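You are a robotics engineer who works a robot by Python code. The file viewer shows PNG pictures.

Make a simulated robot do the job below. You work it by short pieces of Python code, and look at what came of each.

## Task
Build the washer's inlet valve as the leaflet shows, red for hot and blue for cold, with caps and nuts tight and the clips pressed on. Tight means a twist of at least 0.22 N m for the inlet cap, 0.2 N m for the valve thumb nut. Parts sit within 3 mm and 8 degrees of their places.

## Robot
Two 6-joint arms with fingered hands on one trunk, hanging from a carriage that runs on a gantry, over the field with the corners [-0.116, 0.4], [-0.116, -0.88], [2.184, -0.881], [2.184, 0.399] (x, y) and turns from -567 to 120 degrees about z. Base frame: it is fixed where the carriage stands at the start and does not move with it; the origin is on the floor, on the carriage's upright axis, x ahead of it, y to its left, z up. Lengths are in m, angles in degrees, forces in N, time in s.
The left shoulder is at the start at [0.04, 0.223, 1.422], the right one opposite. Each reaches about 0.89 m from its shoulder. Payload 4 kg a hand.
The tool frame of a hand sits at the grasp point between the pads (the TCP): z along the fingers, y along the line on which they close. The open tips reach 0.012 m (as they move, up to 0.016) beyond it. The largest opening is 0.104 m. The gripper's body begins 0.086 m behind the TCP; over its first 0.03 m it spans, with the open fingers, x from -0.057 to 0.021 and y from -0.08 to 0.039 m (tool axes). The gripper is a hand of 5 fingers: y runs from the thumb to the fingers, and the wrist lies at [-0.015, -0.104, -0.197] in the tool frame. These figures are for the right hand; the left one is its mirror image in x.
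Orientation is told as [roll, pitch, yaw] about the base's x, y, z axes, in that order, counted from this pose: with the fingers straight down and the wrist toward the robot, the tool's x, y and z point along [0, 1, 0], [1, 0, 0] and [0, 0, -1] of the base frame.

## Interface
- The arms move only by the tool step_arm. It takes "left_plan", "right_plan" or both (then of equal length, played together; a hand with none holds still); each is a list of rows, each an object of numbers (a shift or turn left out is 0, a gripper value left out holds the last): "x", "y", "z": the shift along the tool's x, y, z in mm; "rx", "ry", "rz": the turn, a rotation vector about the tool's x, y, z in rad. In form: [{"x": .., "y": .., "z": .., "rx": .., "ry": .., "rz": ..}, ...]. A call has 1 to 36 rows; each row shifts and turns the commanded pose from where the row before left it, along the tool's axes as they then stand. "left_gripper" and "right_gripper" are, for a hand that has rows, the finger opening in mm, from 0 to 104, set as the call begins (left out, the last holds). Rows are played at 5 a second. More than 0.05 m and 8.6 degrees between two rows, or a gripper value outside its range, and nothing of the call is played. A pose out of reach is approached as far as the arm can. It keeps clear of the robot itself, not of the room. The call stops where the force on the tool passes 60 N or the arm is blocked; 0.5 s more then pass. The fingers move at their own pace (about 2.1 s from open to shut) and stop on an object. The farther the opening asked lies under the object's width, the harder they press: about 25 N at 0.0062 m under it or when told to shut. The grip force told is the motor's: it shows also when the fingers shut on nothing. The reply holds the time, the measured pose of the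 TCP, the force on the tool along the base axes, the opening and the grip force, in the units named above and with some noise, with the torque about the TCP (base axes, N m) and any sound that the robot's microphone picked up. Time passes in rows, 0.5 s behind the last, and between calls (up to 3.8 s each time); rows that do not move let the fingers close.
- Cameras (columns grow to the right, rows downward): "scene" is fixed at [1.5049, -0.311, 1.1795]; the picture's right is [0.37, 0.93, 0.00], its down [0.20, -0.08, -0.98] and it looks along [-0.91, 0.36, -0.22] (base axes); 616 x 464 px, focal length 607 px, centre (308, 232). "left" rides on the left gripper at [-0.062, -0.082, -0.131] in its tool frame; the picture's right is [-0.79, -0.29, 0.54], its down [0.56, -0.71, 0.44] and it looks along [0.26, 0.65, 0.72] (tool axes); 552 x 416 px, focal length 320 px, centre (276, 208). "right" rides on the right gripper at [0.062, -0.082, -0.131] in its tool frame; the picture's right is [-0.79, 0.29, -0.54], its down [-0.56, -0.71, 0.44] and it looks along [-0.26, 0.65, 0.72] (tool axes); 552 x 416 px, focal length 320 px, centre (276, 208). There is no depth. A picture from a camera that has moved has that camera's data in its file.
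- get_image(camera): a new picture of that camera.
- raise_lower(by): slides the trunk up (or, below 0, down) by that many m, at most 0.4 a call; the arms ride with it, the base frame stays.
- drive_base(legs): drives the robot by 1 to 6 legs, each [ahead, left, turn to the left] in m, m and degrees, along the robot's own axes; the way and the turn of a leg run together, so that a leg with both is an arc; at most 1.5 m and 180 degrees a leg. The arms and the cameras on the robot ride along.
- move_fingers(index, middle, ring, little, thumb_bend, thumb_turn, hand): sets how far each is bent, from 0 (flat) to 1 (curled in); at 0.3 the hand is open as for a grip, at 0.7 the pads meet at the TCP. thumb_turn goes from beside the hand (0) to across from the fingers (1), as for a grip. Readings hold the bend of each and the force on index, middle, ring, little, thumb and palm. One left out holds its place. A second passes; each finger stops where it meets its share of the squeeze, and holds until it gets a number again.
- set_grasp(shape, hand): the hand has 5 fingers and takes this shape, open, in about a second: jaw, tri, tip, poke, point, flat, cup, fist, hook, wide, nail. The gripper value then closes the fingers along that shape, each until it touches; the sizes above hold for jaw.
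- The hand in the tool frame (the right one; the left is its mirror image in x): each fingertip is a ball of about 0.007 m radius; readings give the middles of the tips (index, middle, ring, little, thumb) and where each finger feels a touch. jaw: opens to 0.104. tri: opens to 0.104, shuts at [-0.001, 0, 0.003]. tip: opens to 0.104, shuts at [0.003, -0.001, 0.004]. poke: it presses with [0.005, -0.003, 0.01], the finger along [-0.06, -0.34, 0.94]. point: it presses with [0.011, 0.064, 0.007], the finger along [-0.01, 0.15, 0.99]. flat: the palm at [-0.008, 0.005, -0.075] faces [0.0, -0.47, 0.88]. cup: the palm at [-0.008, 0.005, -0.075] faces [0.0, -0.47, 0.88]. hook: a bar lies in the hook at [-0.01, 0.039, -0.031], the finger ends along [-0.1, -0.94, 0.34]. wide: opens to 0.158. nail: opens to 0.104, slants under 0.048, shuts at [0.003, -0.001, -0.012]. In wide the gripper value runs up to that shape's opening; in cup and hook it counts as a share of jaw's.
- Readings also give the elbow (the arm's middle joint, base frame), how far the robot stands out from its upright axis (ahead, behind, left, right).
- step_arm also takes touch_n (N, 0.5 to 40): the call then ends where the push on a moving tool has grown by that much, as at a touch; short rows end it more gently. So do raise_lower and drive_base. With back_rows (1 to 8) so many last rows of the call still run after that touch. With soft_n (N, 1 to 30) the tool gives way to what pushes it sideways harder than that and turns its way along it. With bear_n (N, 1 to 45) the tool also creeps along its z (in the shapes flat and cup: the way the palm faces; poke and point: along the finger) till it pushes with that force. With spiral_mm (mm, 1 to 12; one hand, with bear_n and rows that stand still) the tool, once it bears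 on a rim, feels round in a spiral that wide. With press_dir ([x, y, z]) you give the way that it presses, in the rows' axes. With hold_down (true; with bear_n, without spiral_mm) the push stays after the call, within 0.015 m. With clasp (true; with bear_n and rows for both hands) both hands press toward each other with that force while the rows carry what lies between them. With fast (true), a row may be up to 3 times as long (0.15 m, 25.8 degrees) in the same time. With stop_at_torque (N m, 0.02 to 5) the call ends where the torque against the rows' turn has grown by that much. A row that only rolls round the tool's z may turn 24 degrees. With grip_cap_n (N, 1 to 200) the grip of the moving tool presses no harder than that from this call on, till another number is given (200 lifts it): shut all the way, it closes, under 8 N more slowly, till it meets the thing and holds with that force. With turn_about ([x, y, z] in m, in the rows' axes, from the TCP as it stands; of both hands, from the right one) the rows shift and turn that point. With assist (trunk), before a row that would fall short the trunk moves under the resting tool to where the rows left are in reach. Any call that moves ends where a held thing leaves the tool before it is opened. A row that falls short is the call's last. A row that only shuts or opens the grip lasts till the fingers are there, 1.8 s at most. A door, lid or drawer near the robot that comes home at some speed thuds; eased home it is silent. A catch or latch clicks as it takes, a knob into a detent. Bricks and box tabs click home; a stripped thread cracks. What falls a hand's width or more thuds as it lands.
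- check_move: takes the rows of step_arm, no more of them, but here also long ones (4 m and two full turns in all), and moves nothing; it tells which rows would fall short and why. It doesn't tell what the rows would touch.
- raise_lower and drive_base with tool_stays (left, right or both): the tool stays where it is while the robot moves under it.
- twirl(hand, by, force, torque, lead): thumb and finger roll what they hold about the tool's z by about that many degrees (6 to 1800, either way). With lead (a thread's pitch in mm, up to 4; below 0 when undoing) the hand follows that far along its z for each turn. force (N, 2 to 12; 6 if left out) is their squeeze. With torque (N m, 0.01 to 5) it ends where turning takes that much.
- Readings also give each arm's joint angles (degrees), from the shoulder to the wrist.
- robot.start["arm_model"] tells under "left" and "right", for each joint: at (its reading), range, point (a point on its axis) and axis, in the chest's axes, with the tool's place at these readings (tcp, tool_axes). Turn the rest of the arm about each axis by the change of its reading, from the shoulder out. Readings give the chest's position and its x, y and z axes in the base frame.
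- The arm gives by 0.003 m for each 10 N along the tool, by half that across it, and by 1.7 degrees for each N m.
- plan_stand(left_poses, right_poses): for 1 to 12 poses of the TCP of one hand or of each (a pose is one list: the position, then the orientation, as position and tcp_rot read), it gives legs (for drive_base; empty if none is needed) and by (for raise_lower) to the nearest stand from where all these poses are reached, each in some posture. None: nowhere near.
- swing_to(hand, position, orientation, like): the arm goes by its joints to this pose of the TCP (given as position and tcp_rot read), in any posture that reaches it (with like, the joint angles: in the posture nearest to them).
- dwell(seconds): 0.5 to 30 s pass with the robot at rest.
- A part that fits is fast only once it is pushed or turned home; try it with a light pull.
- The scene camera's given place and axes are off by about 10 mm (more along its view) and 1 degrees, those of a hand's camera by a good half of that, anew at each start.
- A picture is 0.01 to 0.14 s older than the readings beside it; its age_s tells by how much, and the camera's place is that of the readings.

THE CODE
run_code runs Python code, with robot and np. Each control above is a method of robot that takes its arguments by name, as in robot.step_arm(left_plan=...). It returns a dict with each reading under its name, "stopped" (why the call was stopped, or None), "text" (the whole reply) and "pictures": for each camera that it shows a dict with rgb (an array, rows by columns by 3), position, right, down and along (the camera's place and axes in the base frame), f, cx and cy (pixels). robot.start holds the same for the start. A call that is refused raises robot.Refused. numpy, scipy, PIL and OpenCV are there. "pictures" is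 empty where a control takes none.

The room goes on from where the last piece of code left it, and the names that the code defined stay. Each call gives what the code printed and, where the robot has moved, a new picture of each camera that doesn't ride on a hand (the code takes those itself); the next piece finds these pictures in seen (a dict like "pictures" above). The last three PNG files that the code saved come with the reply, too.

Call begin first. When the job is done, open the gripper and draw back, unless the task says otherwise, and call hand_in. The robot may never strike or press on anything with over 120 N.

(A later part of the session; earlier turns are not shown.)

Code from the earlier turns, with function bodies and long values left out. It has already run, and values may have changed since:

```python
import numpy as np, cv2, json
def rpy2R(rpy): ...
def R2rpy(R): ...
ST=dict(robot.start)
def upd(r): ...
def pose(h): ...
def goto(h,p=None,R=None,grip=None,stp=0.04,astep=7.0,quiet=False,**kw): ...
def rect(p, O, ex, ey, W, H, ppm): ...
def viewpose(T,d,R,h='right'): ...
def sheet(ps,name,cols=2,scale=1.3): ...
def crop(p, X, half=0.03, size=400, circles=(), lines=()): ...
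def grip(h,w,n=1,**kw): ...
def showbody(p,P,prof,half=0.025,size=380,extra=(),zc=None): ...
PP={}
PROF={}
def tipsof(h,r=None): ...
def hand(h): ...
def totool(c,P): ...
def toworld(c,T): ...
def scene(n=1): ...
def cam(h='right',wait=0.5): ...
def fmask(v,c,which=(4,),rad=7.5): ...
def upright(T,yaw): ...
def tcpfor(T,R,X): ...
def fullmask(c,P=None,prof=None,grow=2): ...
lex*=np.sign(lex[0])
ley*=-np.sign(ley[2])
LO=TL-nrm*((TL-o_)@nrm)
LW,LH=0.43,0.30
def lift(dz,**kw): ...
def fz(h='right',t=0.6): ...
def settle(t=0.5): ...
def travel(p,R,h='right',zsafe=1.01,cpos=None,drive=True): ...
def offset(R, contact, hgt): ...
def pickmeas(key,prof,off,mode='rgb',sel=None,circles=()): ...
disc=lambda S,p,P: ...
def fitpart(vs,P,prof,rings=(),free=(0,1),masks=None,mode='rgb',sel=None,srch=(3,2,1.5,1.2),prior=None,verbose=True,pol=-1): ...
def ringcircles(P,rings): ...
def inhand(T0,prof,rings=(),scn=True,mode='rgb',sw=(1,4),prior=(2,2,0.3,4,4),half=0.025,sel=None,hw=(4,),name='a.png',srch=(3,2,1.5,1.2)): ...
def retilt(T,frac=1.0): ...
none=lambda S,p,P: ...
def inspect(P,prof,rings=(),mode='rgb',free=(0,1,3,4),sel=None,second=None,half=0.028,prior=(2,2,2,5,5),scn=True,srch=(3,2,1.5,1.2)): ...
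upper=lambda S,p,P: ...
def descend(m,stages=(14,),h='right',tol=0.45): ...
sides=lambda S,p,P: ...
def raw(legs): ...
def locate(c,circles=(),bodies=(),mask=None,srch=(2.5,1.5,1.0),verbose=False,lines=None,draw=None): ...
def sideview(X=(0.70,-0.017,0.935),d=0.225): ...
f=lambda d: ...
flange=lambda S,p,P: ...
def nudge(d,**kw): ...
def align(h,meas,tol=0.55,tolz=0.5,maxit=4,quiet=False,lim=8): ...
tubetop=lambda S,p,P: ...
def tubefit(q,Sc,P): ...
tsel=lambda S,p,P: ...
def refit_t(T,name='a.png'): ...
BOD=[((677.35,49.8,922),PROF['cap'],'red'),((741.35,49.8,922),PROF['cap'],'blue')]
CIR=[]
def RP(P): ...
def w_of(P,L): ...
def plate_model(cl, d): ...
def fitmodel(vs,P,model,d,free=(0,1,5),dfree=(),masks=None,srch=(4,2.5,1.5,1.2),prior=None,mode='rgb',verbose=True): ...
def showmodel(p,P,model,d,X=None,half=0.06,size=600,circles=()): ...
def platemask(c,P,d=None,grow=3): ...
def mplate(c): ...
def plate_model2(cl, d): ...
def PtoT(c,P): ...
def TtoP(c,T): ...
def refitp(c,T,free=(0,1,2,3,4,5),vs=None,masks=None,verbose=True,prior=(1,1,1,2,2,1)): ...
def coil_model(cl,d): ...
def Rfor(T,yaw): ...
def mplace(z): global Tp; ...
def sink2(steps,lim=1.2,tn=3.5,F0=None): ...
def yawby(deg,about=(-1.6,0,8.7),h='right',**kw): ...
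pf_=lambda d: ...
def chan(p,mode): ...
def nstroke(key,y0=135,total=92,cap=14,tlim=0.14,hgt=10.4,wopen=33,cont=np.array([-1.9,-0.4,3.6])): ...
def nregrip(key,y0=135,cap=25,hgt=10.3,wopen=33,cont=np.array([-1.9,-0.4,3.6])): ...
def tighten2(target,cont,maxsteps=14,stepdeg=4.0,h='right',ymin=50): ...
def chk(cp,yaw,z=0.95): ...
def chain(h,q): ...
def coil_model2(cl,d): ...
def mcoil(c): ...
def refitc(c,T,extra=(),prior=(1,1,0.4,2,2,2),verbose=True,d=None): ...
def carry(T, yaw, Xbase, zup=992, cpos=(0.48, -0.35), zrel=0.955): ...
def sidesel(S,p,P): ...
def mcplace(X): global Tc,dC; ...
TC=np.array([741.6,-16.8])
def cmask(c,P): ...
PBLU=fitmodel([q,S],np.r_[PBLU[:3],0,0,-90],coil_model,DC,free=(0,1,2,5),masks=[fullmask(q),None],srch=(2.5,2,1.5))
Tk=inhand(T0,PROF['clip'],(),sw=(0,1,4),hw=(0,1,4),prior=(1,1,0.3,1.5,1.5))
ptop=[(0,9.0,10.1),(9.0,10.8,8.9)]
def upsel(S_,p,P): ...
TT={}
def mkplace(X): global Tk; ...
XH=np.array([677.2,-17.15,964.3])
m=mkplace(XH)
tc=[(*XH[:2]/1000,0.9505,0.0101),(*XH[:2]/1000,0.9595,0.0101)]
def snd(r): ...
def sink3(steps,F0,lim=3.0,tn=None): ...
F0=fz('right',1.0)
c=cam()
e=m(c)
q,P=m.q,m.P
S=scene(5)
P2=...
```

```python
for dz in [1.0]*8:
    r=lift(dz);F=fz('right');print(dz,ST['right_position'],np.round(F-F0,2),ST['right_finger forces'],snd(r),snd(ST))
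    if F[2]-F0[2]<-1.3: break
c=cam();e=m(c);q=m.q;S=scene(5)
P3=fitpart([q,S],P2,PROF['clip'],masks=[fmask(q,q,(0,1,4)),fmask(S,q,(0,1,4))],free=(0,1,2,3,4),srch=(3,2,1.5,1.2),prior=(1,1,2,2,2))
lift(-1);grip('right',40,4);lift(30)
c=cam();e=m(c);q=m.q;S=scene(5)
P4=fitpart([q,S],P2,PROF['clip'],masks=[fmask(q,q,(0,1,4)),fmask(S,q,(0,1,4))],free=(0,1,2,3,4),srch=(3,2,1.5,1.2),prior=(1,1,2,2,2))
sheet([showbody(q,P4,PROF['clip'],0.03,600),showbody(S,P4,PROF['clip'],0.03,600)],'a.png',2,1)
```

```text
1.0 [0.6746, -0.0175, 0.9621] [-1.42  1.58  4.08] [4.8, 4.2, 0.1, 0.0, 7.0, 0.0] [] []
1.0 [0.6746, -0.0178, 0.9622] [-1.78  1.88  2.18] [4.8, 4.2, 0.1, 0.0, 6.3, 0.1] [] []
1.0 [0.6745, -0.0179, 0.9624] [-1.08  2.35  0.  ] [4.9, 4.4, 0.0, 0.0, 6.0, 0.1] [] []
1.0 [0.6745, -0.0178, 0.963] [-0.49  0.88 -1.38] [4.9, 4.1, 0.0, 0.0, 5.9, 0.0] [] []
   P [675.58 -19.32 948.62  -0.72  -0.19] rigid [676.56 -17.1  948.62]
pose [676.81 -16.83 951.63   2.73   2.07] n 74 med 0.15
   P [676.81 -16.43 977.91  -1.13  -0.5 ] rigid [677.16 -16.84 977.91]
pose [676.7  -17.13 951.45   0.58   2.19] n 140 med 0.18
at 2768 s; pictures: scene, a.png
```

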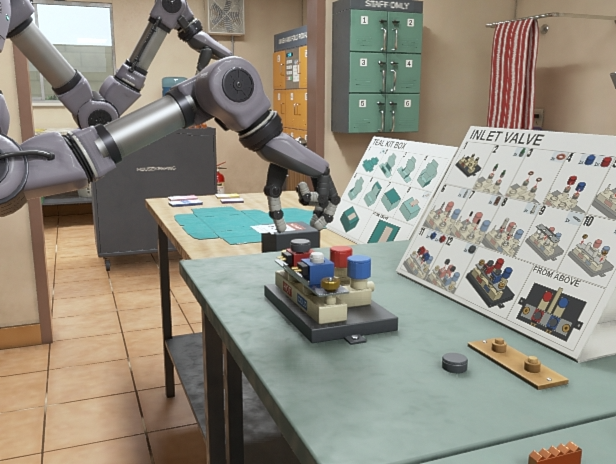

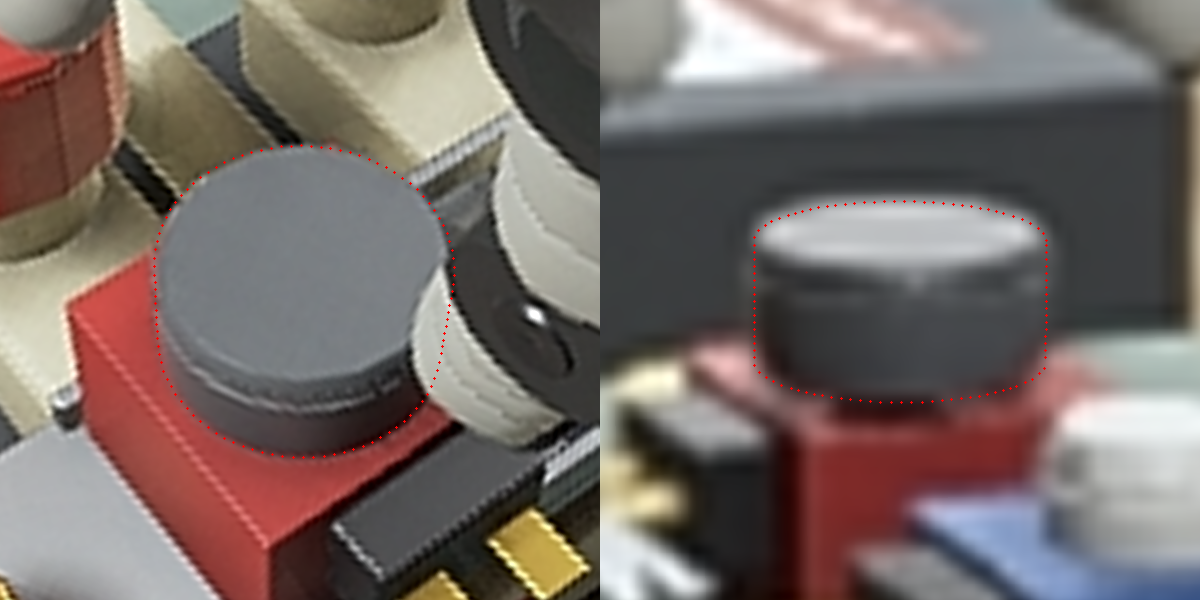

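```python
PCH=P4.copy()
Rg=rpy2R([0,-1.0,55]);offk=offset(Rg,(-1.8,0.3,3.6),9.6);grip('right',42,1)
travel((PP['clip1'][:3]-Rg@offk+[0,0,55])/1000,Rg,zsafe=1.03,cpos=(0.48,-0.35))
m=pickmeas('clip1',PROF['clip'],offk);c=cam();e=m(c);print(e,m.P);pre=showbody(m.c,m.P,PROF['clip'],0.03,450)
assert np.hypot(*e[:2])<4
c,e=descend(m,(16,));T0=totool(m.c,m.P);hand('right');pre2=showbody(m.c,m.P,PROF['clip'],0.03,450)
sheet([pre,pre2],'b.png',2,1)
grip('right',0,6,grip_cap_n=8);hand('right')
lift(25);hand('right')
Tk=inhand(T0,PROF['clip'],(),sw=(0,1,4),hw=(0,1,4),prior=(1,1,0.3,1.5,1.5))
```

```text
right t 2777.8 p [0.9427, 0.0818, 0.9279] rot [0.1, -0.8, 54.8] F [-0.1, -0.4, 0.4] w 0.0409 g 0.0 stop None
  q [1.9, 3.6, 0.0, 97.1, -18.9, -68.3, 38.3] chest [0.5904, -0.4031, 1.4231]
[ -0.9444  -0.9476 -54.6172] [942.8847  79.6977 860.       0.       0.    ]
  stage [ -0.94  -0.98 -54.54]
  err [  0.37   0.09 -16.55]
  err [0.84 0.02 0.1 ]
  err [-0.24  0.    0.2 ]
right w 0.0411 g 0.1 ff [0.0, 0.0, 0.0, 0.1, 0.0, 0.1] tips [[8.1, 28.0, 4.3], [-10.4, 27.7, 3.9], [0.0, -29.3, 2.7]] F [0.6, 0.3, -0.7] stop None []
right w 0.0213 g 6.6 ff [3.5, 2.3, 0.0, 0.0, 5.4, 0.0] tips [[6.8, 18.4, 3.8], [-9.3, 19.1, 3.7], [-0.4, -18.5, 3.3]] F [-1.1, -0.3, 0.2] stop None ['right_touch: [[0.0052, 0.0137, 0.0033], [-0.0086, 0.0148, 0.0027], -, -, [-0.0023, -0.0124, 0.0013]]']
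right w 0.0217 g 7.8 ff [4.6, 2.9, 0.0, 0.1, 7.3, 0.0] tips [[6.8, 18.4, 3.8], [-8.9, 18.4, 2.4], [-1.1, -17.7, 3.2]] F [-0.4, -0.4, -0.6] stop None ['right_touch: [[0.0051, 0.0144, 0.0031], [-0.0081, 0.0153, 0.0023], -, -, [-0.0018, -0.0127, 0.0023]]']
pose [945.1   80.57 885.77   0.89   0.18] n 90 med 0.18
(array([-2.4428,  2.0461, 12.1254]), array([-0.0091,  0.0044, -0.9999])) from (array([-1.6001, -0.0046, 12.9945]), array([ 0.0017,  0.0153, -0.9999]))
at 2789 s; pictures: scene, b.png, a.png
```

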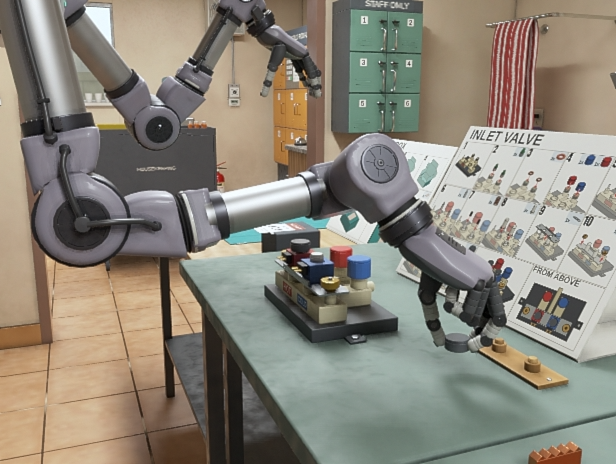

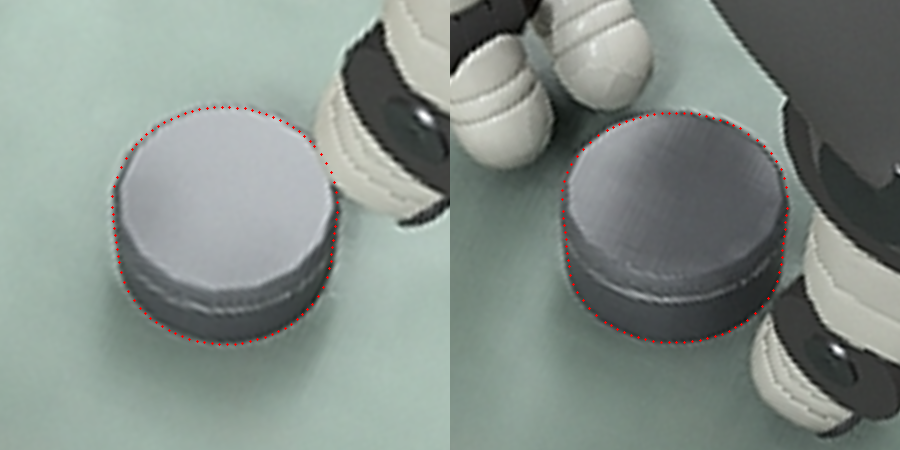

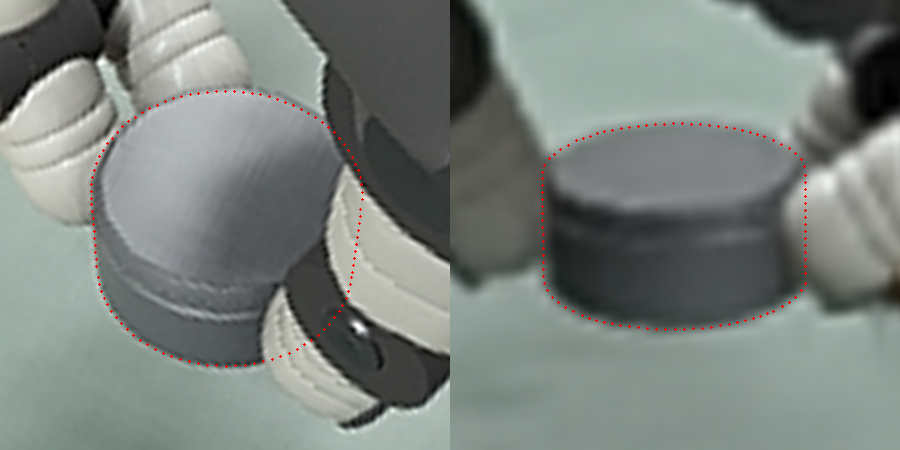

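```python
Rk=upright(Tk,90);print(R2rpy(Rk))
travel(tcpfor(Tk,Rk,np.r_[TC,1000]),Rk,zsafe=1.02,cpos=(0.48,-0.35))
c=cam();q=locate(c,CIR,BOD,mask=cmask(c,PBLU)&fullmask(c,toworld(c,Tk),PROF['clip']),verbose=True);S=scene(5)
mk=fullmask(q,toworld(q,Tk),PROF['clip'])
TT['C']=fitpart([q,S],np.r_[741.8,-16.8,950.5,0,0],ptop,masks=[mk,None],sel=upsel,srch=(2,1.5,1.2))
a0=showbody(q,TT['C'],ptop,0.02,500)
XC=np.r_[(TT['C'][:2]+[741.8,-16.8])/2,964.3];m=mkplace(XC);e=m(c);nudge(e);lift(e[2]+8)
c=cam();e=m(c);S=scene(5);q=m.q
P2=fitpart([q,S],m.P,PROF['clip'],masks=[fmask(q,q,(0,1,4)),fmask(S,q,(0,1,4))],free=(0,1,2,3,4),srch=(2,1.5,1.2),prior=(1,1,1,1.5,1.5));Tk=totool(q,P2);print(Tk)
c,e=align('right',m,tol=0.5,tolz=0.7)
q,P=m.q,m.P;S=scene(5)
P2=fitpart([q,S],P,PROF['clip'],masks=[fmask(q,q,(0,1,4)),fmask(S,q,(0,1,4))],free=(0,1,2,3,4),srch=(2,1.5,1.2),prior=(1,1,0.5,2,2))
tc=[(*XC[:2]/1000,0.9505,0.0101),(*XC[:2]/1000,0.9595,0.0101)]
sheet([a0,showbody(q,P,PROF['clip'],0.03,500,tc),showbody(S,P,PROF['clip'],0.03,500,tc)],'a.png',3,1)
```

```text
[-0.5215 -0.25   90.0011]
right t 2798.3 p [0.7376, -0.0178, 1.0107] rot [-0.7, -0.2, 90.0] F [-0.1, -0.1, 0.7] w 0.0208 g 8.4 stop None
  q [1.7, 18.5, 0.0, 114.7, 14.8, -78.3, 7.4] chest [0.3886, -0.4986, 1.4233]
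corr [0.26 0.43 0.21] rot [ 0.073 -0.002 -0.013] edges 104 med 0.13 leaf 116
pose [740.68 -17.31 950.5    0.     0.  ] n 42 med 0.28
   P [740.18 -14.68 999.09  -0.    -0.  ] rigid [740.51 -14.97 999.09]
   P [742.27 -17.05 972.28  -0.    -0.  ] rigid [742.34 -17.12 972.28]
pose [741.88 -17.58 973.31   2.4    0.88] n 81 med 0.19
(array([-1.9939,  1.588 , 11.0888]), array([-0.027 , -0.0386, -0.999 ]))
   P [741.78 -17.51 973.39   2.18   0.8 ] rigid [741.85 -17.55 973.39]
  err [-0.57  0.47 -9.09]
   P [741.07 -17.19 964.34   2.47   0.93] rigid [741.07 -17.2  964.34]
  err [ 0.17  0.14 -0.04]
pose [741.04 -17.1  964.3    3.9    1.8 ] n 75 med 0.17
at 2803 s; pictures: scene, a.png
```

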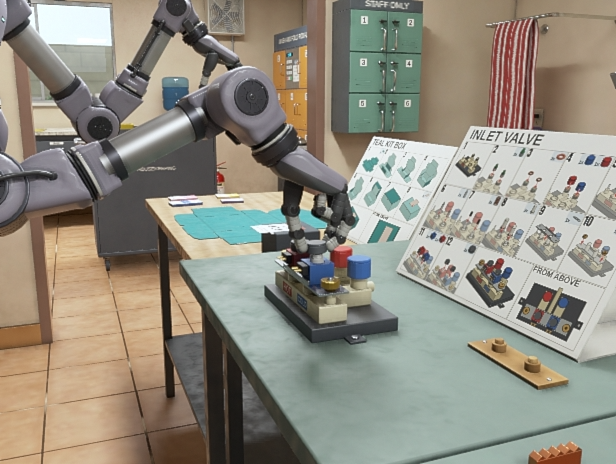

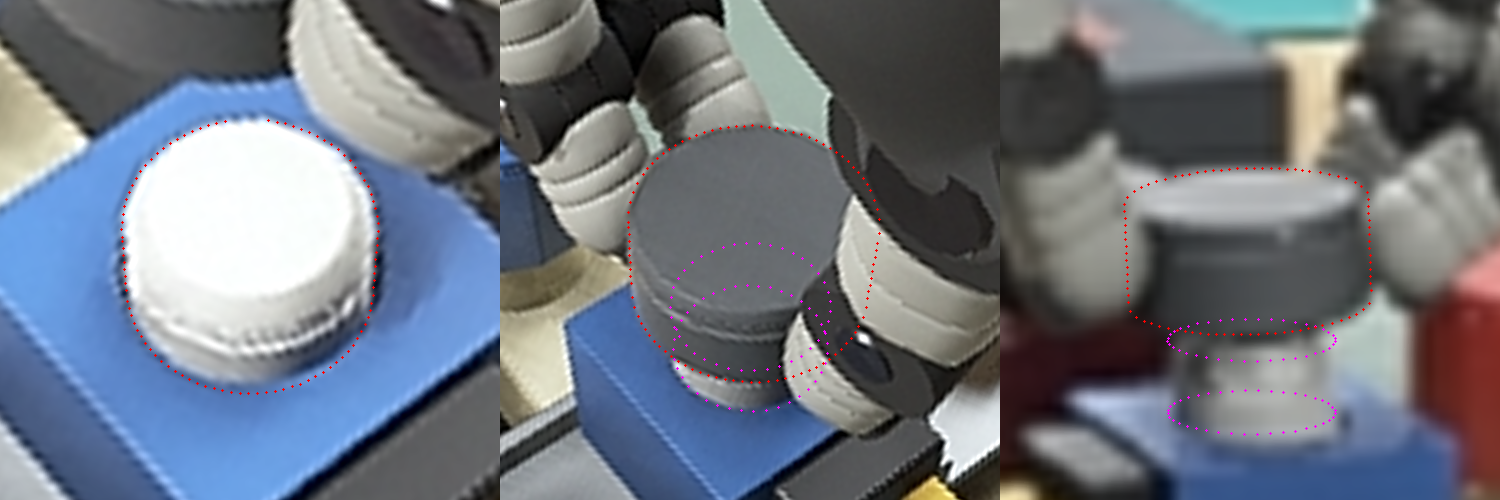

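```python
P2[3:]=[3.2,1.0];Tk=totool(q,P2);lift(4);settle()
Rk=upright(Tk,90);print(R2rpy(Rk));goto('right',tcpfor(Tk,Rk,np.r_[XC[:2],968.5]),Rk);settle()
c=cam();e=m(c);S=scene(5);q=m.q
P2=fitpart([q,S],m.P,PROF['clip'],masks=[fmask(q,q,(0,1,4)),fmask(S,q,(0,1,4))],free=(0,1,2,3,4),srch=(2,1.5,1.2),prior=(1,1,1,1.5,1.5));Tk=totool(q,P2);print(Tk)
c,e=align('right',m,tol=0.5,tolz=0.7)
F0=fz('right',1.0);print(F0)
ok=sink3([-2,-1.2,-1.2,-1.2,-1,-1,-1,-1,-1,-1,-0.8,-0.8],F0,lim=2.5)
c=cam();e=m(c);q,P=m.q,m.P;S=scene(5)
P2=fitpart([q,S],P,PROF['clip'],masks=[fmask(q,q,(0,1,4)),fmask(S,q,(0,1,4))],free=(0,1,2,3,4),srch=(3,2,1.5,1.2),prior=(1,1,2,2,2));hand('right')
sheet([showbody(q,P2,PROF['clip'],0.03,600),showbody(S,P2,PROF['clip'],0.03,600)],'a.png',2,1)
```

```text
[-1.6402  2.9942 89.9571]
right t 2805.4 p [0.7393, -0.0172, 0.9795] rot [-1.5, 2.9, 90.1] F [-0.4, 0.0, 0.1] w 0.0213 g 7.9 stop None
   P [741.65 -15.44 968.56   0.86   0.39] rigid [741.61 -15.83 968.56]
pose [741.58 -15.48 968.66   1.7    1.26] n 75 med 0.18
(array([-1.9417,  2.0373, 11.0159]), array([-0.0493, -0.0791, -0.9956]))
   P [741.59 -15.46 968.66   1.75   1.3 ] rigid [741.64 -15.48 968.66]
  err [-0.37 -1.59 -4.36]
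   P [741.61 -17.46 964.81   1.58   1.18] rigid [741.59 -17.42 964.81]
  err [-0.36  0.38 -0.51]
[-0.03 -0.06  0.  ]
-2 None [0.739, -0.0192, 0.9742] [-0.09 -0.2  -0.2 ] [4.9, 3.1, 0.0, 0.0, 7.0, 0.1] [] []
-1.2 None [0.7391, -0.0191, 0.9732] [ 0.41  0.52 -0.14] [4.9, 3.1, 0.1, 0.0, 7.1, 0.0] [] []
-1.2 None [0.7389, -0.0195, 0.972] [-0.05  0.02 -0.06] [4.9, 3.0, 0.0, 0.1, 7.1, 0.1] [] []
-1.2 None [0.7389, -0.0196, 0.9703] [-0.3   0.33  0.36] [5.2, 3.1, 0.1, 0.0, 7.0, 0.0] [] []
-1 None [0.7388, -0.0181, 0.9696] [-0.94  1.11 -0.32] [5.4, 3.1, 0.0, 0.1, 6.6, 0.0] [] []
-1 None [0.7384, -0.0186, 0.9679] [0.03 2.04 0.2 ] [5.5, 3.4, 0.0, 0.0, 6.4, 0.0] [] []
-1 None [0.739, -0.0175, 0.9675] [-0.92  1.83  0.45] [5.7, 3.2, 0.1, 0.1, 6.5, 0.1] [] []
-1 None [0.7396, -0.0193, 0.967] [-0.73  2.38 -0.51] [5.3, 3.8, 0.0, 0.0, 5.6, 0.1] [] []
-1 None [0.7402, -0.0195, 0.9647] [-0.85  1.5   0.58] [5.1, 3.4, 0.0, 0.0, 6.2, 0.1] [] []
-1 None [0.7389, -0.0193, 0.9652] [-0.51  1.85  0.74] [5.1, 3.5, 0.1, 0.0, 5.9, 0.0] [] []
-0.8 None [0.7395, -0.0192, 0.964] [-1.75  1.76  1.18] [6.0, 3.4, 0.0, 0.0, 6.2, 0.0] [] []
-0.8 None [0.7392, -0.0192, 0.9639] [0.02 2.55 1.94] [7.1, 3.3, 0.0, 0.1, 6.0, 0.0] [] []
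   P [741.42 -16.68 952.36   1.77   1.25] rigid [741.27 -16.85 952.36]
pose [741.23 -16.99 953.12   2.32   0.32] n 74 med 0.17
right w 0.0221 g 7.6 ff [7.2, 3.4, 0.0, 0.0, 6.0, 0.0] tips [[6.8, 18.4, 3.8], [-9.8, 19.3, 3.2], [-0.3, -17.9, 3.6]] F [-0.8, 1.8, 2.1] stop None ['right_touch: [[0.0067, 0.0158, 0.0064], [-0.0087, 0.0143, 0.0024], -, -, [-0.0006, -0.0132, 0.0027]]']
at 2825 s; pictures: scene, a.png
```

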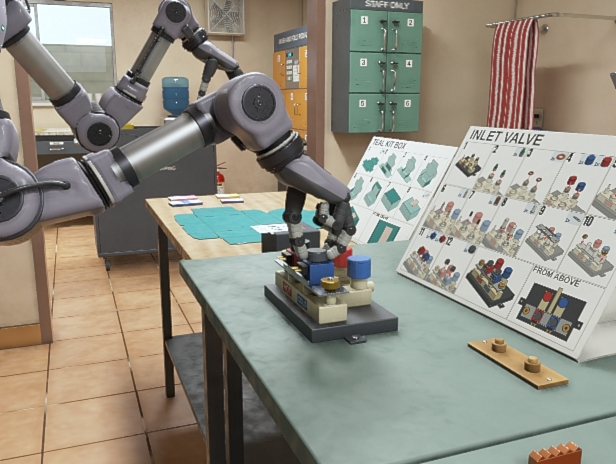

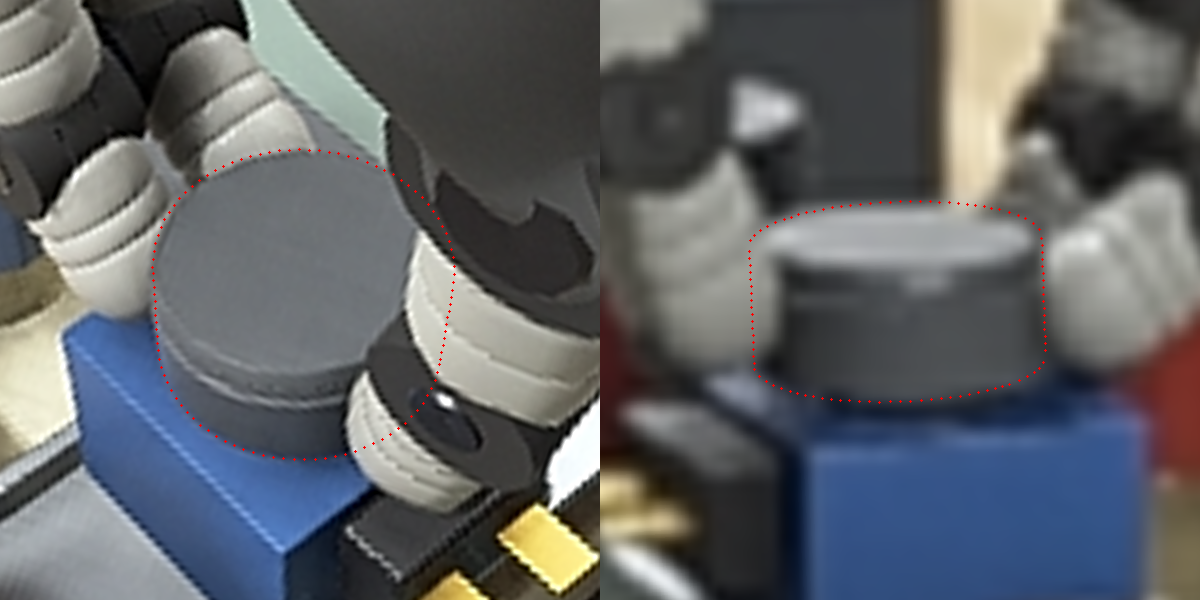

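```python
lift(0.8);grip('right',40,4);lift(45);settle()
upd(robot.set_grasp(shape='poke',hand='right'));settle();hand('right');print(ST['right_fingertips'])
c=cam();q=locate(c,CIR,BOD,mask=cmask(c,PBLU));S=scene(5)
PCC=fitpart([q,S],np.r_[741.2,-17,953,0,0],PROF['clip'],masks=[fullmask(q),None],free=(0,1,2,3,4),srch=(3,2,1.5,1.2),prior=(1,1,2,2,2))
Rg=rpy2R([0,0,90]);ball=tipsof('right')[0];print(ball)
goto('right',(np.r_[PCC[:2],965.6+22]-Rg@(ball+[0,0,7]))/1000,Rg,stp=0.015);settle()
c=cam();S2=scene(4)
sheet([showbody(q,PCC,PROF['clip'],0.03,450),showbody(S,PCC,PROF['clip'],0.03,450),showbody(c,PCC,PROF['clip'],0.05,450),showbody(S2,PCC,PROF['clip'],0.07,450)],'a.png',4,1)
```

```text
right w 0.0 g 0.0 ff [0.1, 0.1, 0.1, 0.0, 0.1, 0.0] tips [[5.4, 0.0, 3.1], [-10.3, -4.3, -46.9], [7.2, -3.1, -41.1]] F [-0.5, 0.3, -1.1] stop None []
[[0.0054, 0.0, 0.0031], [-0.0103, -0.0043, -0.0469], [-0.0254, -0.0076, -0.0547], [-0.0425, -0.0089, -0.062], [0.0072, -0.0031, -0.0411]]
pose [741.38 -17.03 951.1   -0.54   2.26] n 142 med 0.16
[5.4 0.  3.1]
right t 2832.4 p [0.7457, -0.0184, 0.9964] rot [0.0, 0.1, 90.1] F [-0.1, -0.1, 0.0] w 0.0 g 0.0 stop None
at 2833 s; pictures: scene, a.png
```

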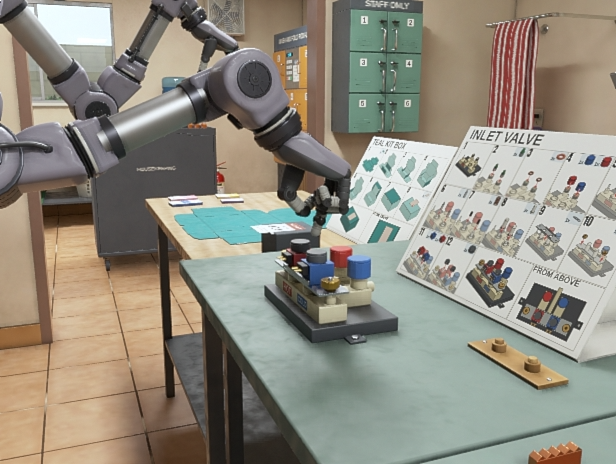

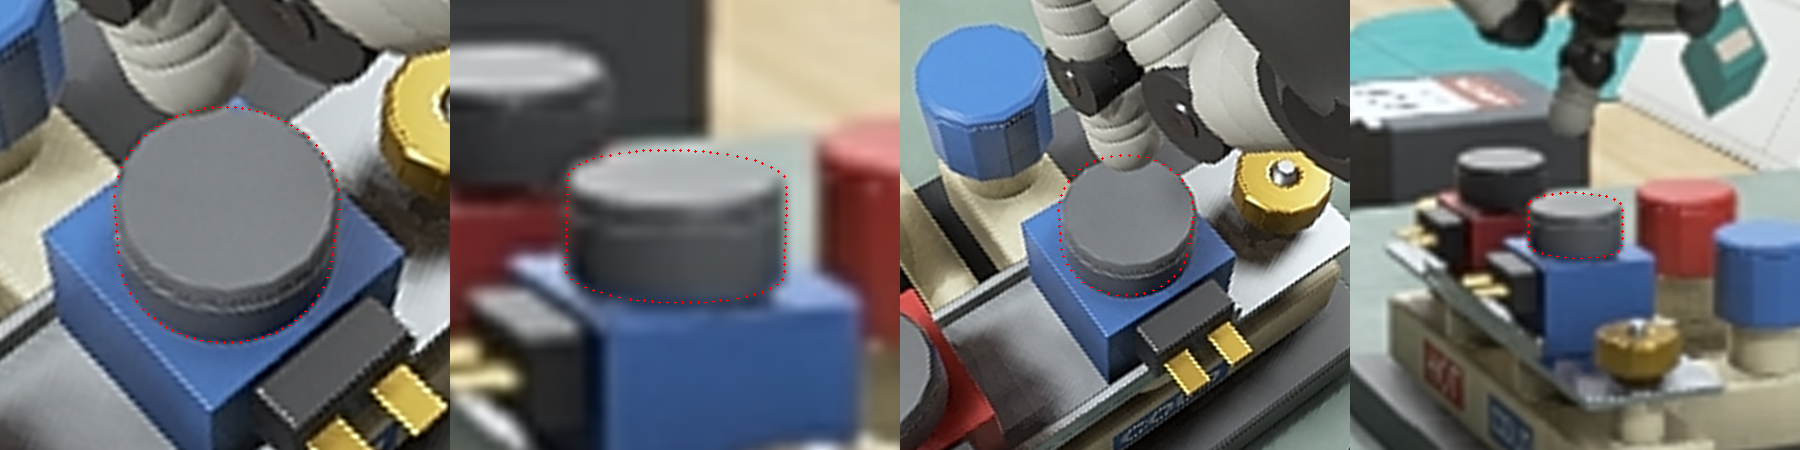

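```python
def pressclip(P,fmax=14):
    c=cam();q=locate(c,CIR,BOD,mask=cmask(c,PBLU));tip=q['pf']*1000+q['Rf']@(tipsof('right')[0]+[0,1.0,7]);e=np.r_[P[:2],P[2]+12.6]-tip;print(e)
    nudge(e);F0=fz('right',1.0);lift(e[2]+4,touch_n=3)
    for i in range(16):
        r=lift(-1.2);s1=snd(r);F=fz('right');print(ST['right_position'],np.round(F-F0,2),ST['right_finger forces'],s1,snd(ST),ST.get('right_touch',[None])[0])
        if F[2]-F0[2]>fmax: break
    c=cam();S=scene(4);r=lift(28);print(snd(r))
    return [showbody(c,P,PROF['clip'],0.035,450),showbody(S,P,PROF['clip'],0.035,450)]
ims=pressclip(PCC)
sheet(ims,'a.png',2,1)
```

```text
[  1.8964   0.0049 -22.2804]
[0.7474, -0.0185, 0.9777] [-0.11  0.41 -0.01] [0.1, 0.1, 0.0, 0.0, 0.0, 0.1] [] [] [0.007, 0.0147, 0.0059]
[0.7473, -0.0177, 0.9755] [-0.24 -0.12  0.55] [0.2, 0.0, 0.0, 0.1, 0.0, 0.1] [] [] [0.007, 0.0147, 0.0059]
[0.7471, -0.0172, 0.9757] [-0.94  0.52  2.53] [2.7, 0.0, 0.0, 0.0, 0.1, 0.0] ['heard: snap'] [] [0.011, 0.0014, 0.0111]
[0.7469, -0.0178, 0.9753] [0.3  0.61 3.97] [3.8, 0.0, 0.0, 0.0, 0.0, 0.0] [] [] [0.0106, 0.0014, 0.0113]
[0.7462, -0.0165, 0.9751] [-1.84  1.68  5.88] [6.6, 0.0, 0.1, 0.1, 0.1, 0.1] [] [] [0.0085, 0.0012, 0.0096]
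[0.7476, -0.0166, 0.9749] [-1.97  0.12  8.34] [8.3, 0.0, 0.0, 0.1, 0.0, 0.0] [] [] [0.0094, 0.0024, 0.0095]
[0.7472, -0.0164, 0.9763] [-0.73 -1.57 10.88] [11.1, 0.0, 0.1, 0.1, 0.0, 0.1] [] [] [0.0085, 0.0007, 0.0109]
[0.7472, -0.016, 0.9763] [-1.33 -2.01 14.13] [14.7, 0.1, 0.0, 0.1, 0.0, 0.1] [] [] [0.0099, 0.0009, 0.0098]
[]
at 2849 s; pictures: scene, a.png
```

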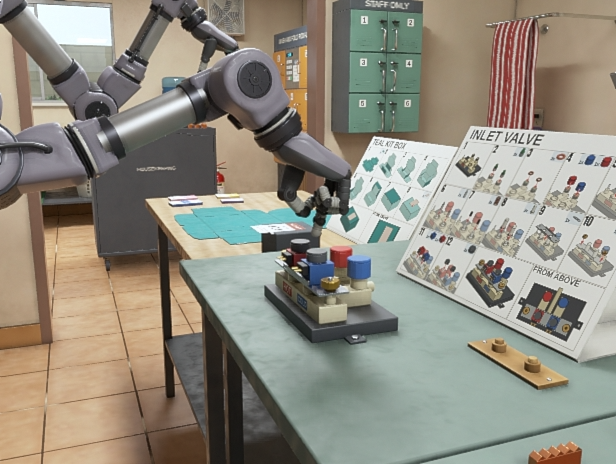

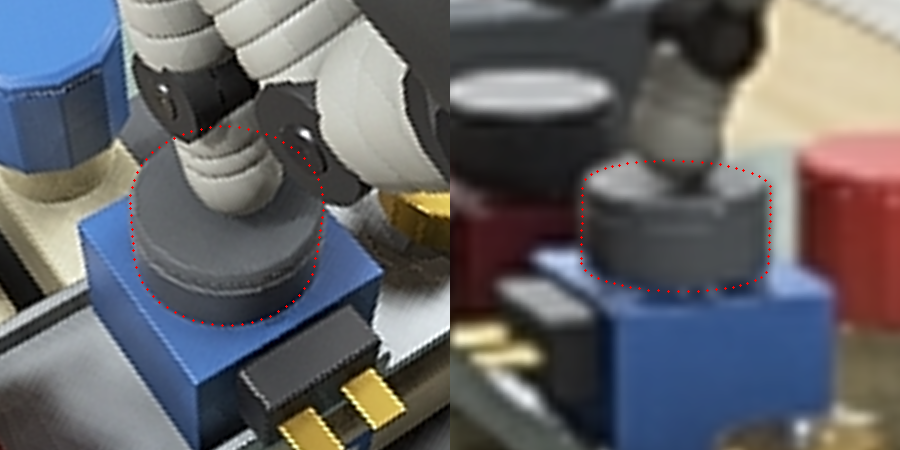

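```python
nudge([PCH[0]-PCC[0],0,0])
ims=pressclip(PCH)
lift(25);c=cam();q=locate(c,CIR,BOD,mask=cmask(c,PBLU));S=scene(5)
PCH=fitpart([q,S],np.r_[PCH[:3],0,0],PROF['clip'],masks=[fullmask(q),None],free=(0,1,2,3,4),srch=(3,2,1.5,1.2),prior=(1,1,2,2,2))
sheet(ims+[showbody(S,PCH,PROF['clip'],0.035,450)],'a.png',3,1)
```

```text
[ -1.1686   0.9289 -23.0249]
[0.6836, -0.0177, 0.9774] [-0.14 -0.21  0.73] [0.1, 0.0, 0.0, 0.1, 0.0, 0.0] [] [] [0.0098, 0.0022, 0.0103]
[0.684, -0.0163, 0.9761] [-0.08 -0.12  1.31] [1.4, 0.1, 0.0, 0.0, 0.1, 0.0] [] [] [0.0103, 0.0017, 0.0109]
[0.6841, -0.0162, 0.976] [-0.85 -1.24  4.43] [4.9, 0.1, 0.1, 0.0, 0.0, 0.0] [] [] [0.0105, 0.0016, 0.0101]
[0.6842, -0.016, 0.9756] [-0.79 -1.9   6.58] [5.7, 0.0, 0.1, 0.0, 0.1, 0.0] [] [] [0.0088, 0.0017, 0.0094]
[0.6841, -0.0163, 0.9762] [-0.04 -2.33  7.94] [7.9, 0.0, 0.1, 0.1, 0.1, 0.0] [] [] [0.0098, 0.0012, 0.0106]
[0.6823, -0.0171, 0.9748] [-0.44 -2.52 10.53] [10.3, 0.0, 0.0, 0.0, 0.0, 0.0] [] [] [0.0095, 0.0014, 0.0103]
[0.6823, -0.0168, 0.9746] [-0.18 -3.12 11.84] [12.3, 0.0, 0.0, 0.1, 0.0, 0.0] [] [] [0.0089, 0.0009, 0.0102]
[0.6831, -0.0145, 0.975] [-0.89 -2.37 14.37] [14.3, 0.0, 0.0, 0.0, 0.1, 0.1] [] [] [0.0087, 0.0004, 0.0105]
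[]
pose [676.93 -17.13 951.7   -1.65   1.42] n 151 med 0.19
at 2868 s; pictures: scene, a.png
```

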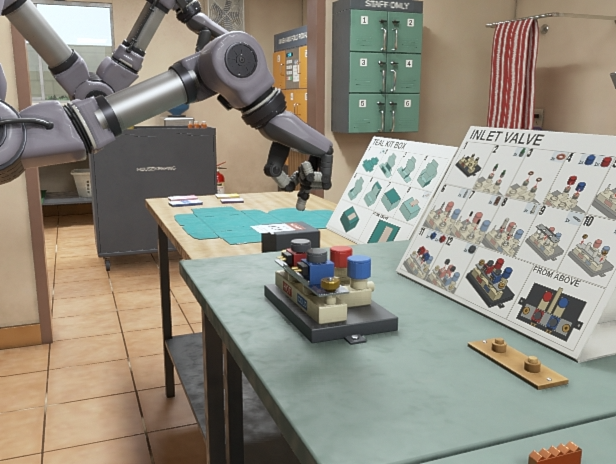

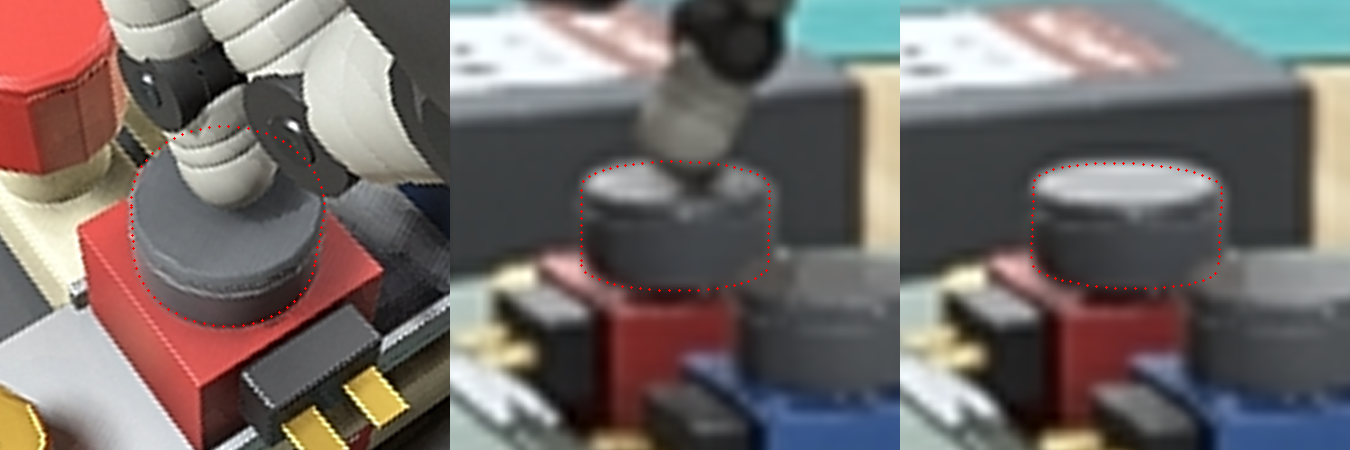

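```python
upd(robot.set_grasp(shape='tri',hand='right'));grip('right',41,4)
Rg=rpy2R([0,-1.0,90]);offk=offset(Rg,(-1.8,0.3,3.6),9.3)
settle();goto('right',pose('right')[0],Rg);settle()
PCC=np.r_[741.35,-17.05,951.3,0,0]
def mcc(c):
    q=locate(c,CIR,BOD,mask=cmask(c,PBLU));mcc.q=q;return PCC[:3]-(q['pf']*1000+q['Rf']@offk)
c=cam();e=mcc(c);print(e);nudge(e)
c,e=descend(mcc,(16,));F0=fz('right',1.0)
grip('right',0,7,grip_cap_n=6);hand('right');print(fz('right')-F0)
for dz in [0.8]*4:
    r=lift(dz);F=fz('right');print(dz,ST['right_position'],np.round(F-F0,2),ST['right_finger forces'],snd(r),snd(ST))
    if F[2]-F0[2]<-1.2: break
lift(-0.8);grip('right',41,4);lift(40)
c=cam();mcc(c);q=mcc.q;S=scene(5)
P4=fitpart([q,S],PCC,PROF['clip'],masks=[fullmask(q),None],free=(0,1,2,3,4),srch=(3,2,1.5,1.2),prior=(1,1,2,2,2))
sheet([showbody(q,P4,PROF['clip'],0.03,500),showbody(S,P4,PROF['clip'],0.03,500)],'a.png',2,1)
```

```text
right t 2871.7 p [0.6821, -0.0177, 1.0207] rot [0.1, -1.0, 90.1] F [0.0, 0.2, -0.4] w 0.041 g 0.0 stop None
[ 57.222   -0.5819 -56.1254]
  stage [  0.62  -0.03 -56.11]
  err [ -0.5   -0.11 -16.53]
  err [-0.44 -0.13  0.32]
right w 0.0233 g 5.7 ff [4.0, 2.6, 0.0, 0.0, 5.4, 0.0] tips [[7.7, 17.2, 4.0], [-9.8, 18.3, 4.2], [-0.3, -20.8, 3.7]] F [-0.9, 0.5, -1.0] stop None ['right_touch: [[0.005, 0.0145, 0.0012], [-0.0078, 0.0138, 0.0025], -, -, [-0.0007, -0.0135, 0.0021]]']
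[-0.22  1.13 -0.13]
0.8 [0.7402, -0.0173, 0.9632] [-0.03  0.82 -0.11] [3.8, 2.8, 0.1, 0.0, 5.4, 0.0] [] []
0.8 [0.7402, -0.0172, 0.9639] [ 0.65  1.25 -1.76] [4.0, 3.5, 0.0, 0.0, 5.0, 0.1] [] []
pose [740.97 -16.76 951.84   0.53   2.39] n 139 med 0.16
at 2891 s; pictures: scene, a.png
```

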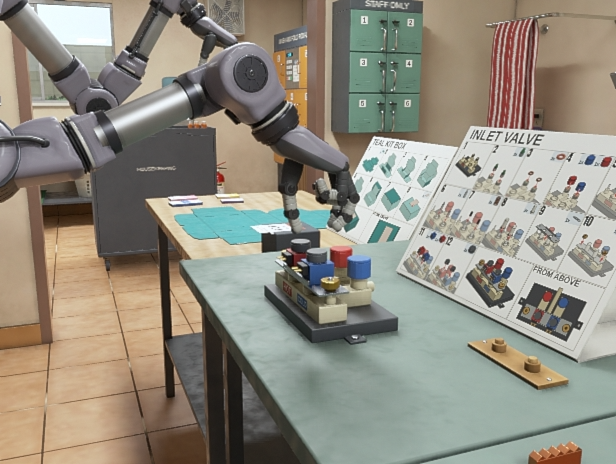

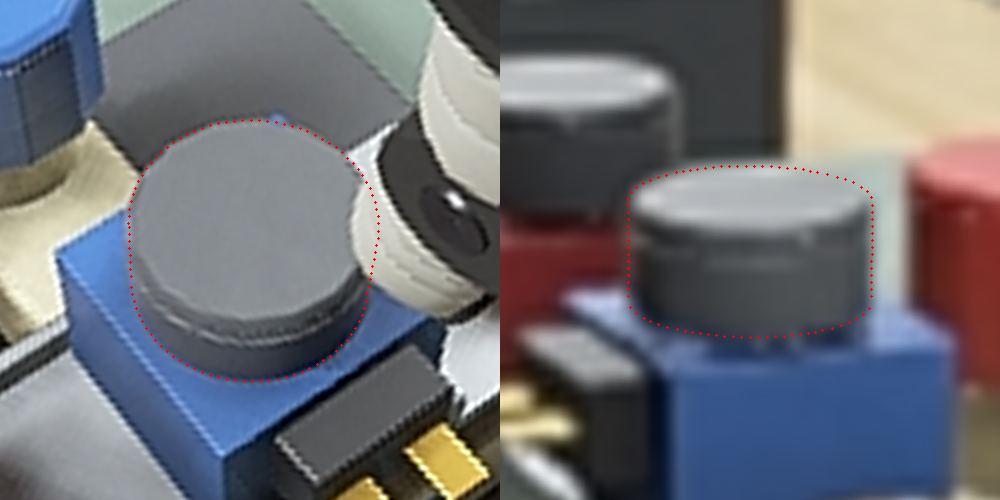

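```python
Rv=rpy2R([0,-42,90]);pv=viewpose((0.70,-0.017,0.935),0.29,Rv);print(pv)
assert pv[1]<-0.09 or pv[2]>1.0
travel(pv,Rv,zsafe=1.04)
c=cam();qf=locate(c,CIR,BOD,mask=cmask(c,PBLU),verbose=True)
lift(70);settle()
Rv=rpy2R([0,0,90]);travel([0.775,-0.01,1.07],Rv,zsafe=1.07,cpos=(0.48,-0.35))
c=cam();qt=locate(c,CIR,BOD,mask=cmask(c,PBLU),verbose=True)
X=LO+0.70*LW*lex+0.83*LH*ley
sheet([crop(qf,[0.709,-0.017,0.925],0.115,750),crop(qt,[0.709,0.0,0.925],0.115,750)],'a.png',2,1)
sheet([rect(qt,X-0.12*lex-0.055*ley,lex,ley,0.25,0.105,5000)],'b.png',1,1)
```

```text
[ 0.7999 -0.1477  0.9606]
right t 2899.6 p [0.8008, -0.1487, 0.9604] rot [-0.1, -42.0, 90.2] F [-0.5, -0.1, 0.8] w 0.0383 g 0.1 stop None
  q [4.9, 7.1, 0.0, 82.8, 12.7, -8.8, -5.8] chest [0.4796, -0.7622, 1.4248]
corr [ 0.17 -1.42 -1.24] rot [0.084 0.099 0.051] edges 89 med 0.12 leaf 154
right t 2911.4 p [0.776, -0.0086, 1.0695] rot [-0.1, -0.1, 89.9] F [-0.5, 0.3, -0.1] w 0.0383 g 0.1 stop None
  q [6.7, 21.4, 0.0, 120.1, 18.3, -87.9, 10.4] chest [0.4264, -0.495, 1.4219]
corr [-0.08 -0.04 -0.53] rot [-0.011  0.018  0.066] edges 122 med 0.12 leaf 137
at 2912 s; pictures: scene, a.png, b.png
```

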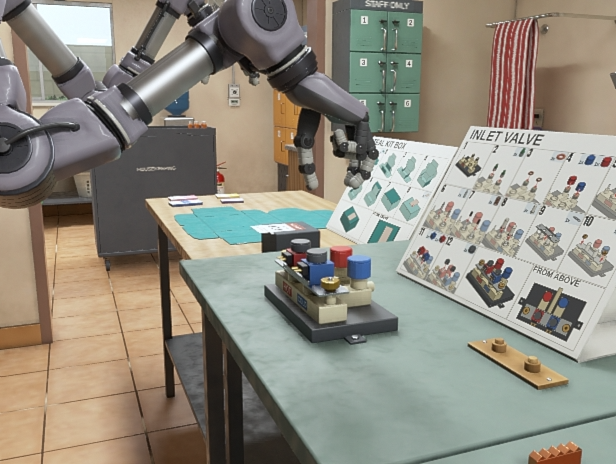

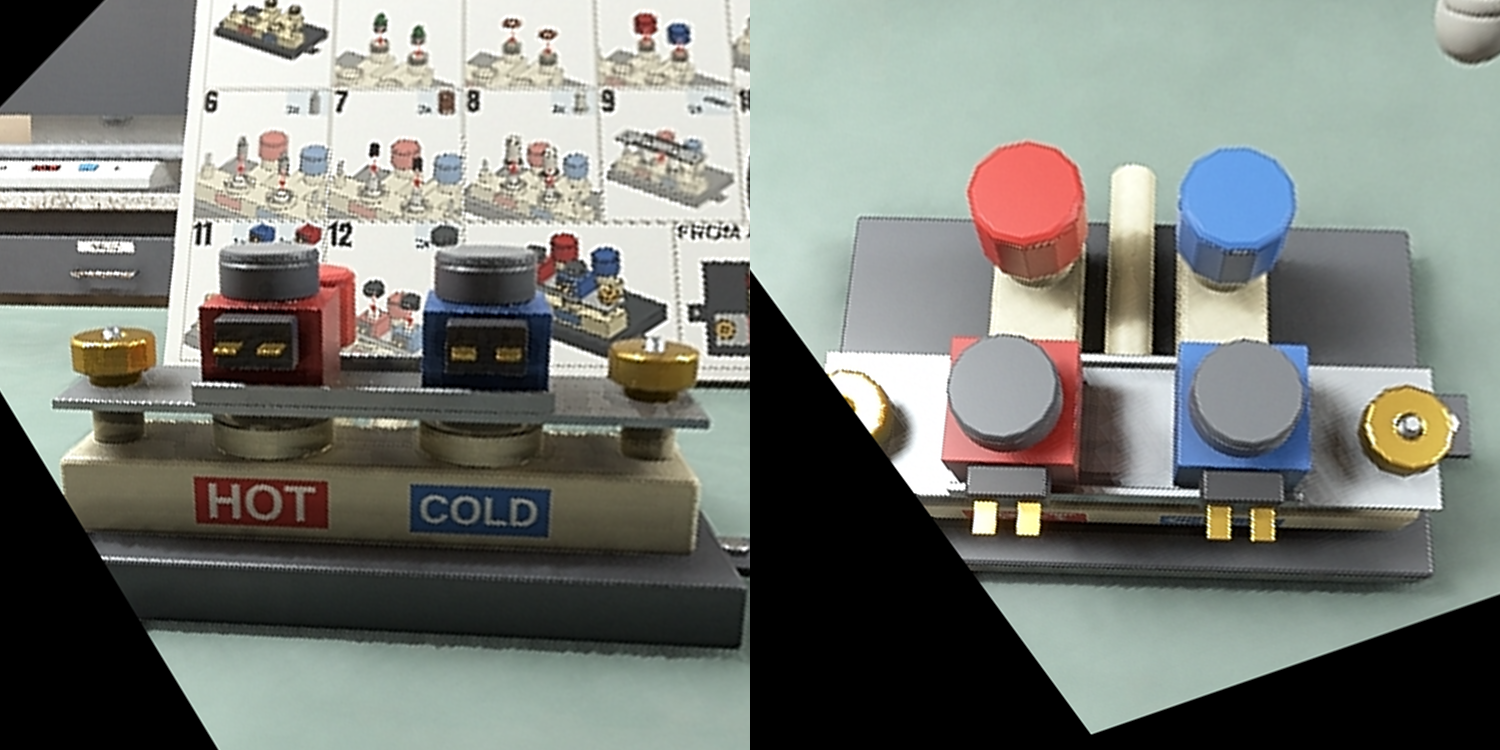

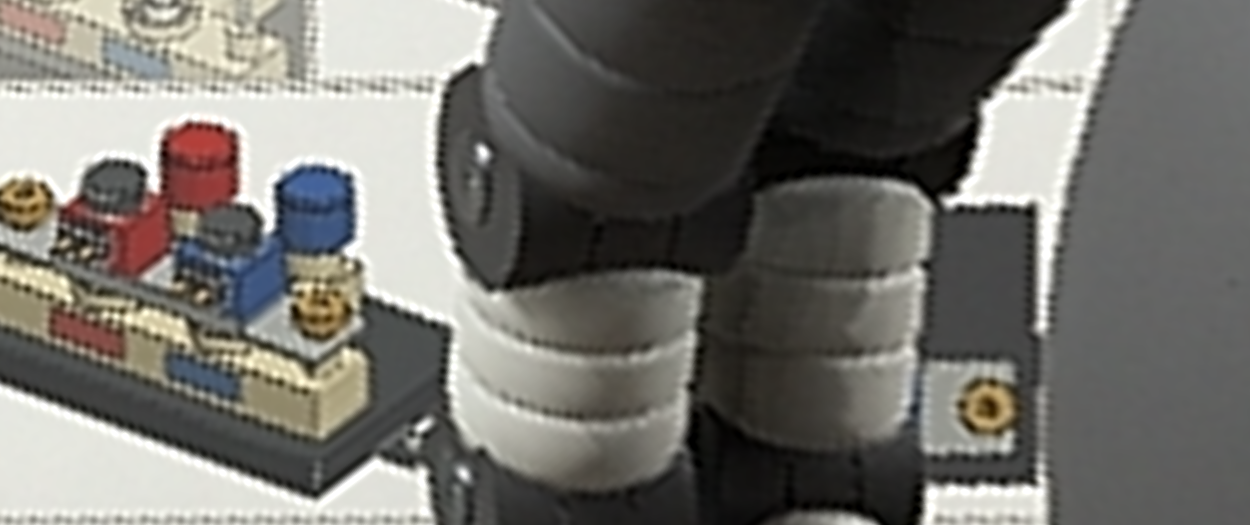

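```python
upd(robot.set_grasp(shape='jaw',hand='right'));grip('right',104,3,grip_cap_n=200)
lift(70);r=nudge([-80,-230,0]);print(r['stopped']);settle(1);hand('right');print(ST['right_position'],ST['left_position'])
S=scene(4);S0=robot.start['pictures']['scene']['rgb']
sheet([S0,S['rgb']],'a.png',2,1.35)
```

```text
None
right w 0.0981 g 0.1 ff [0.0, 0.1, 0.1, 0.0, 0.0, 0.0] tips [[11.1, 58.6, 3.2], [-10.2, 60.2, 4.1], [0.2, -60.2, 1.1]] F [-0.1, -0.2, -0.6] stop None []
[0.6918, -0.2378, 1.1389] [0.0064, -0.2028, 1.2833]
at 2918 s; pictures: scene, a.png
```

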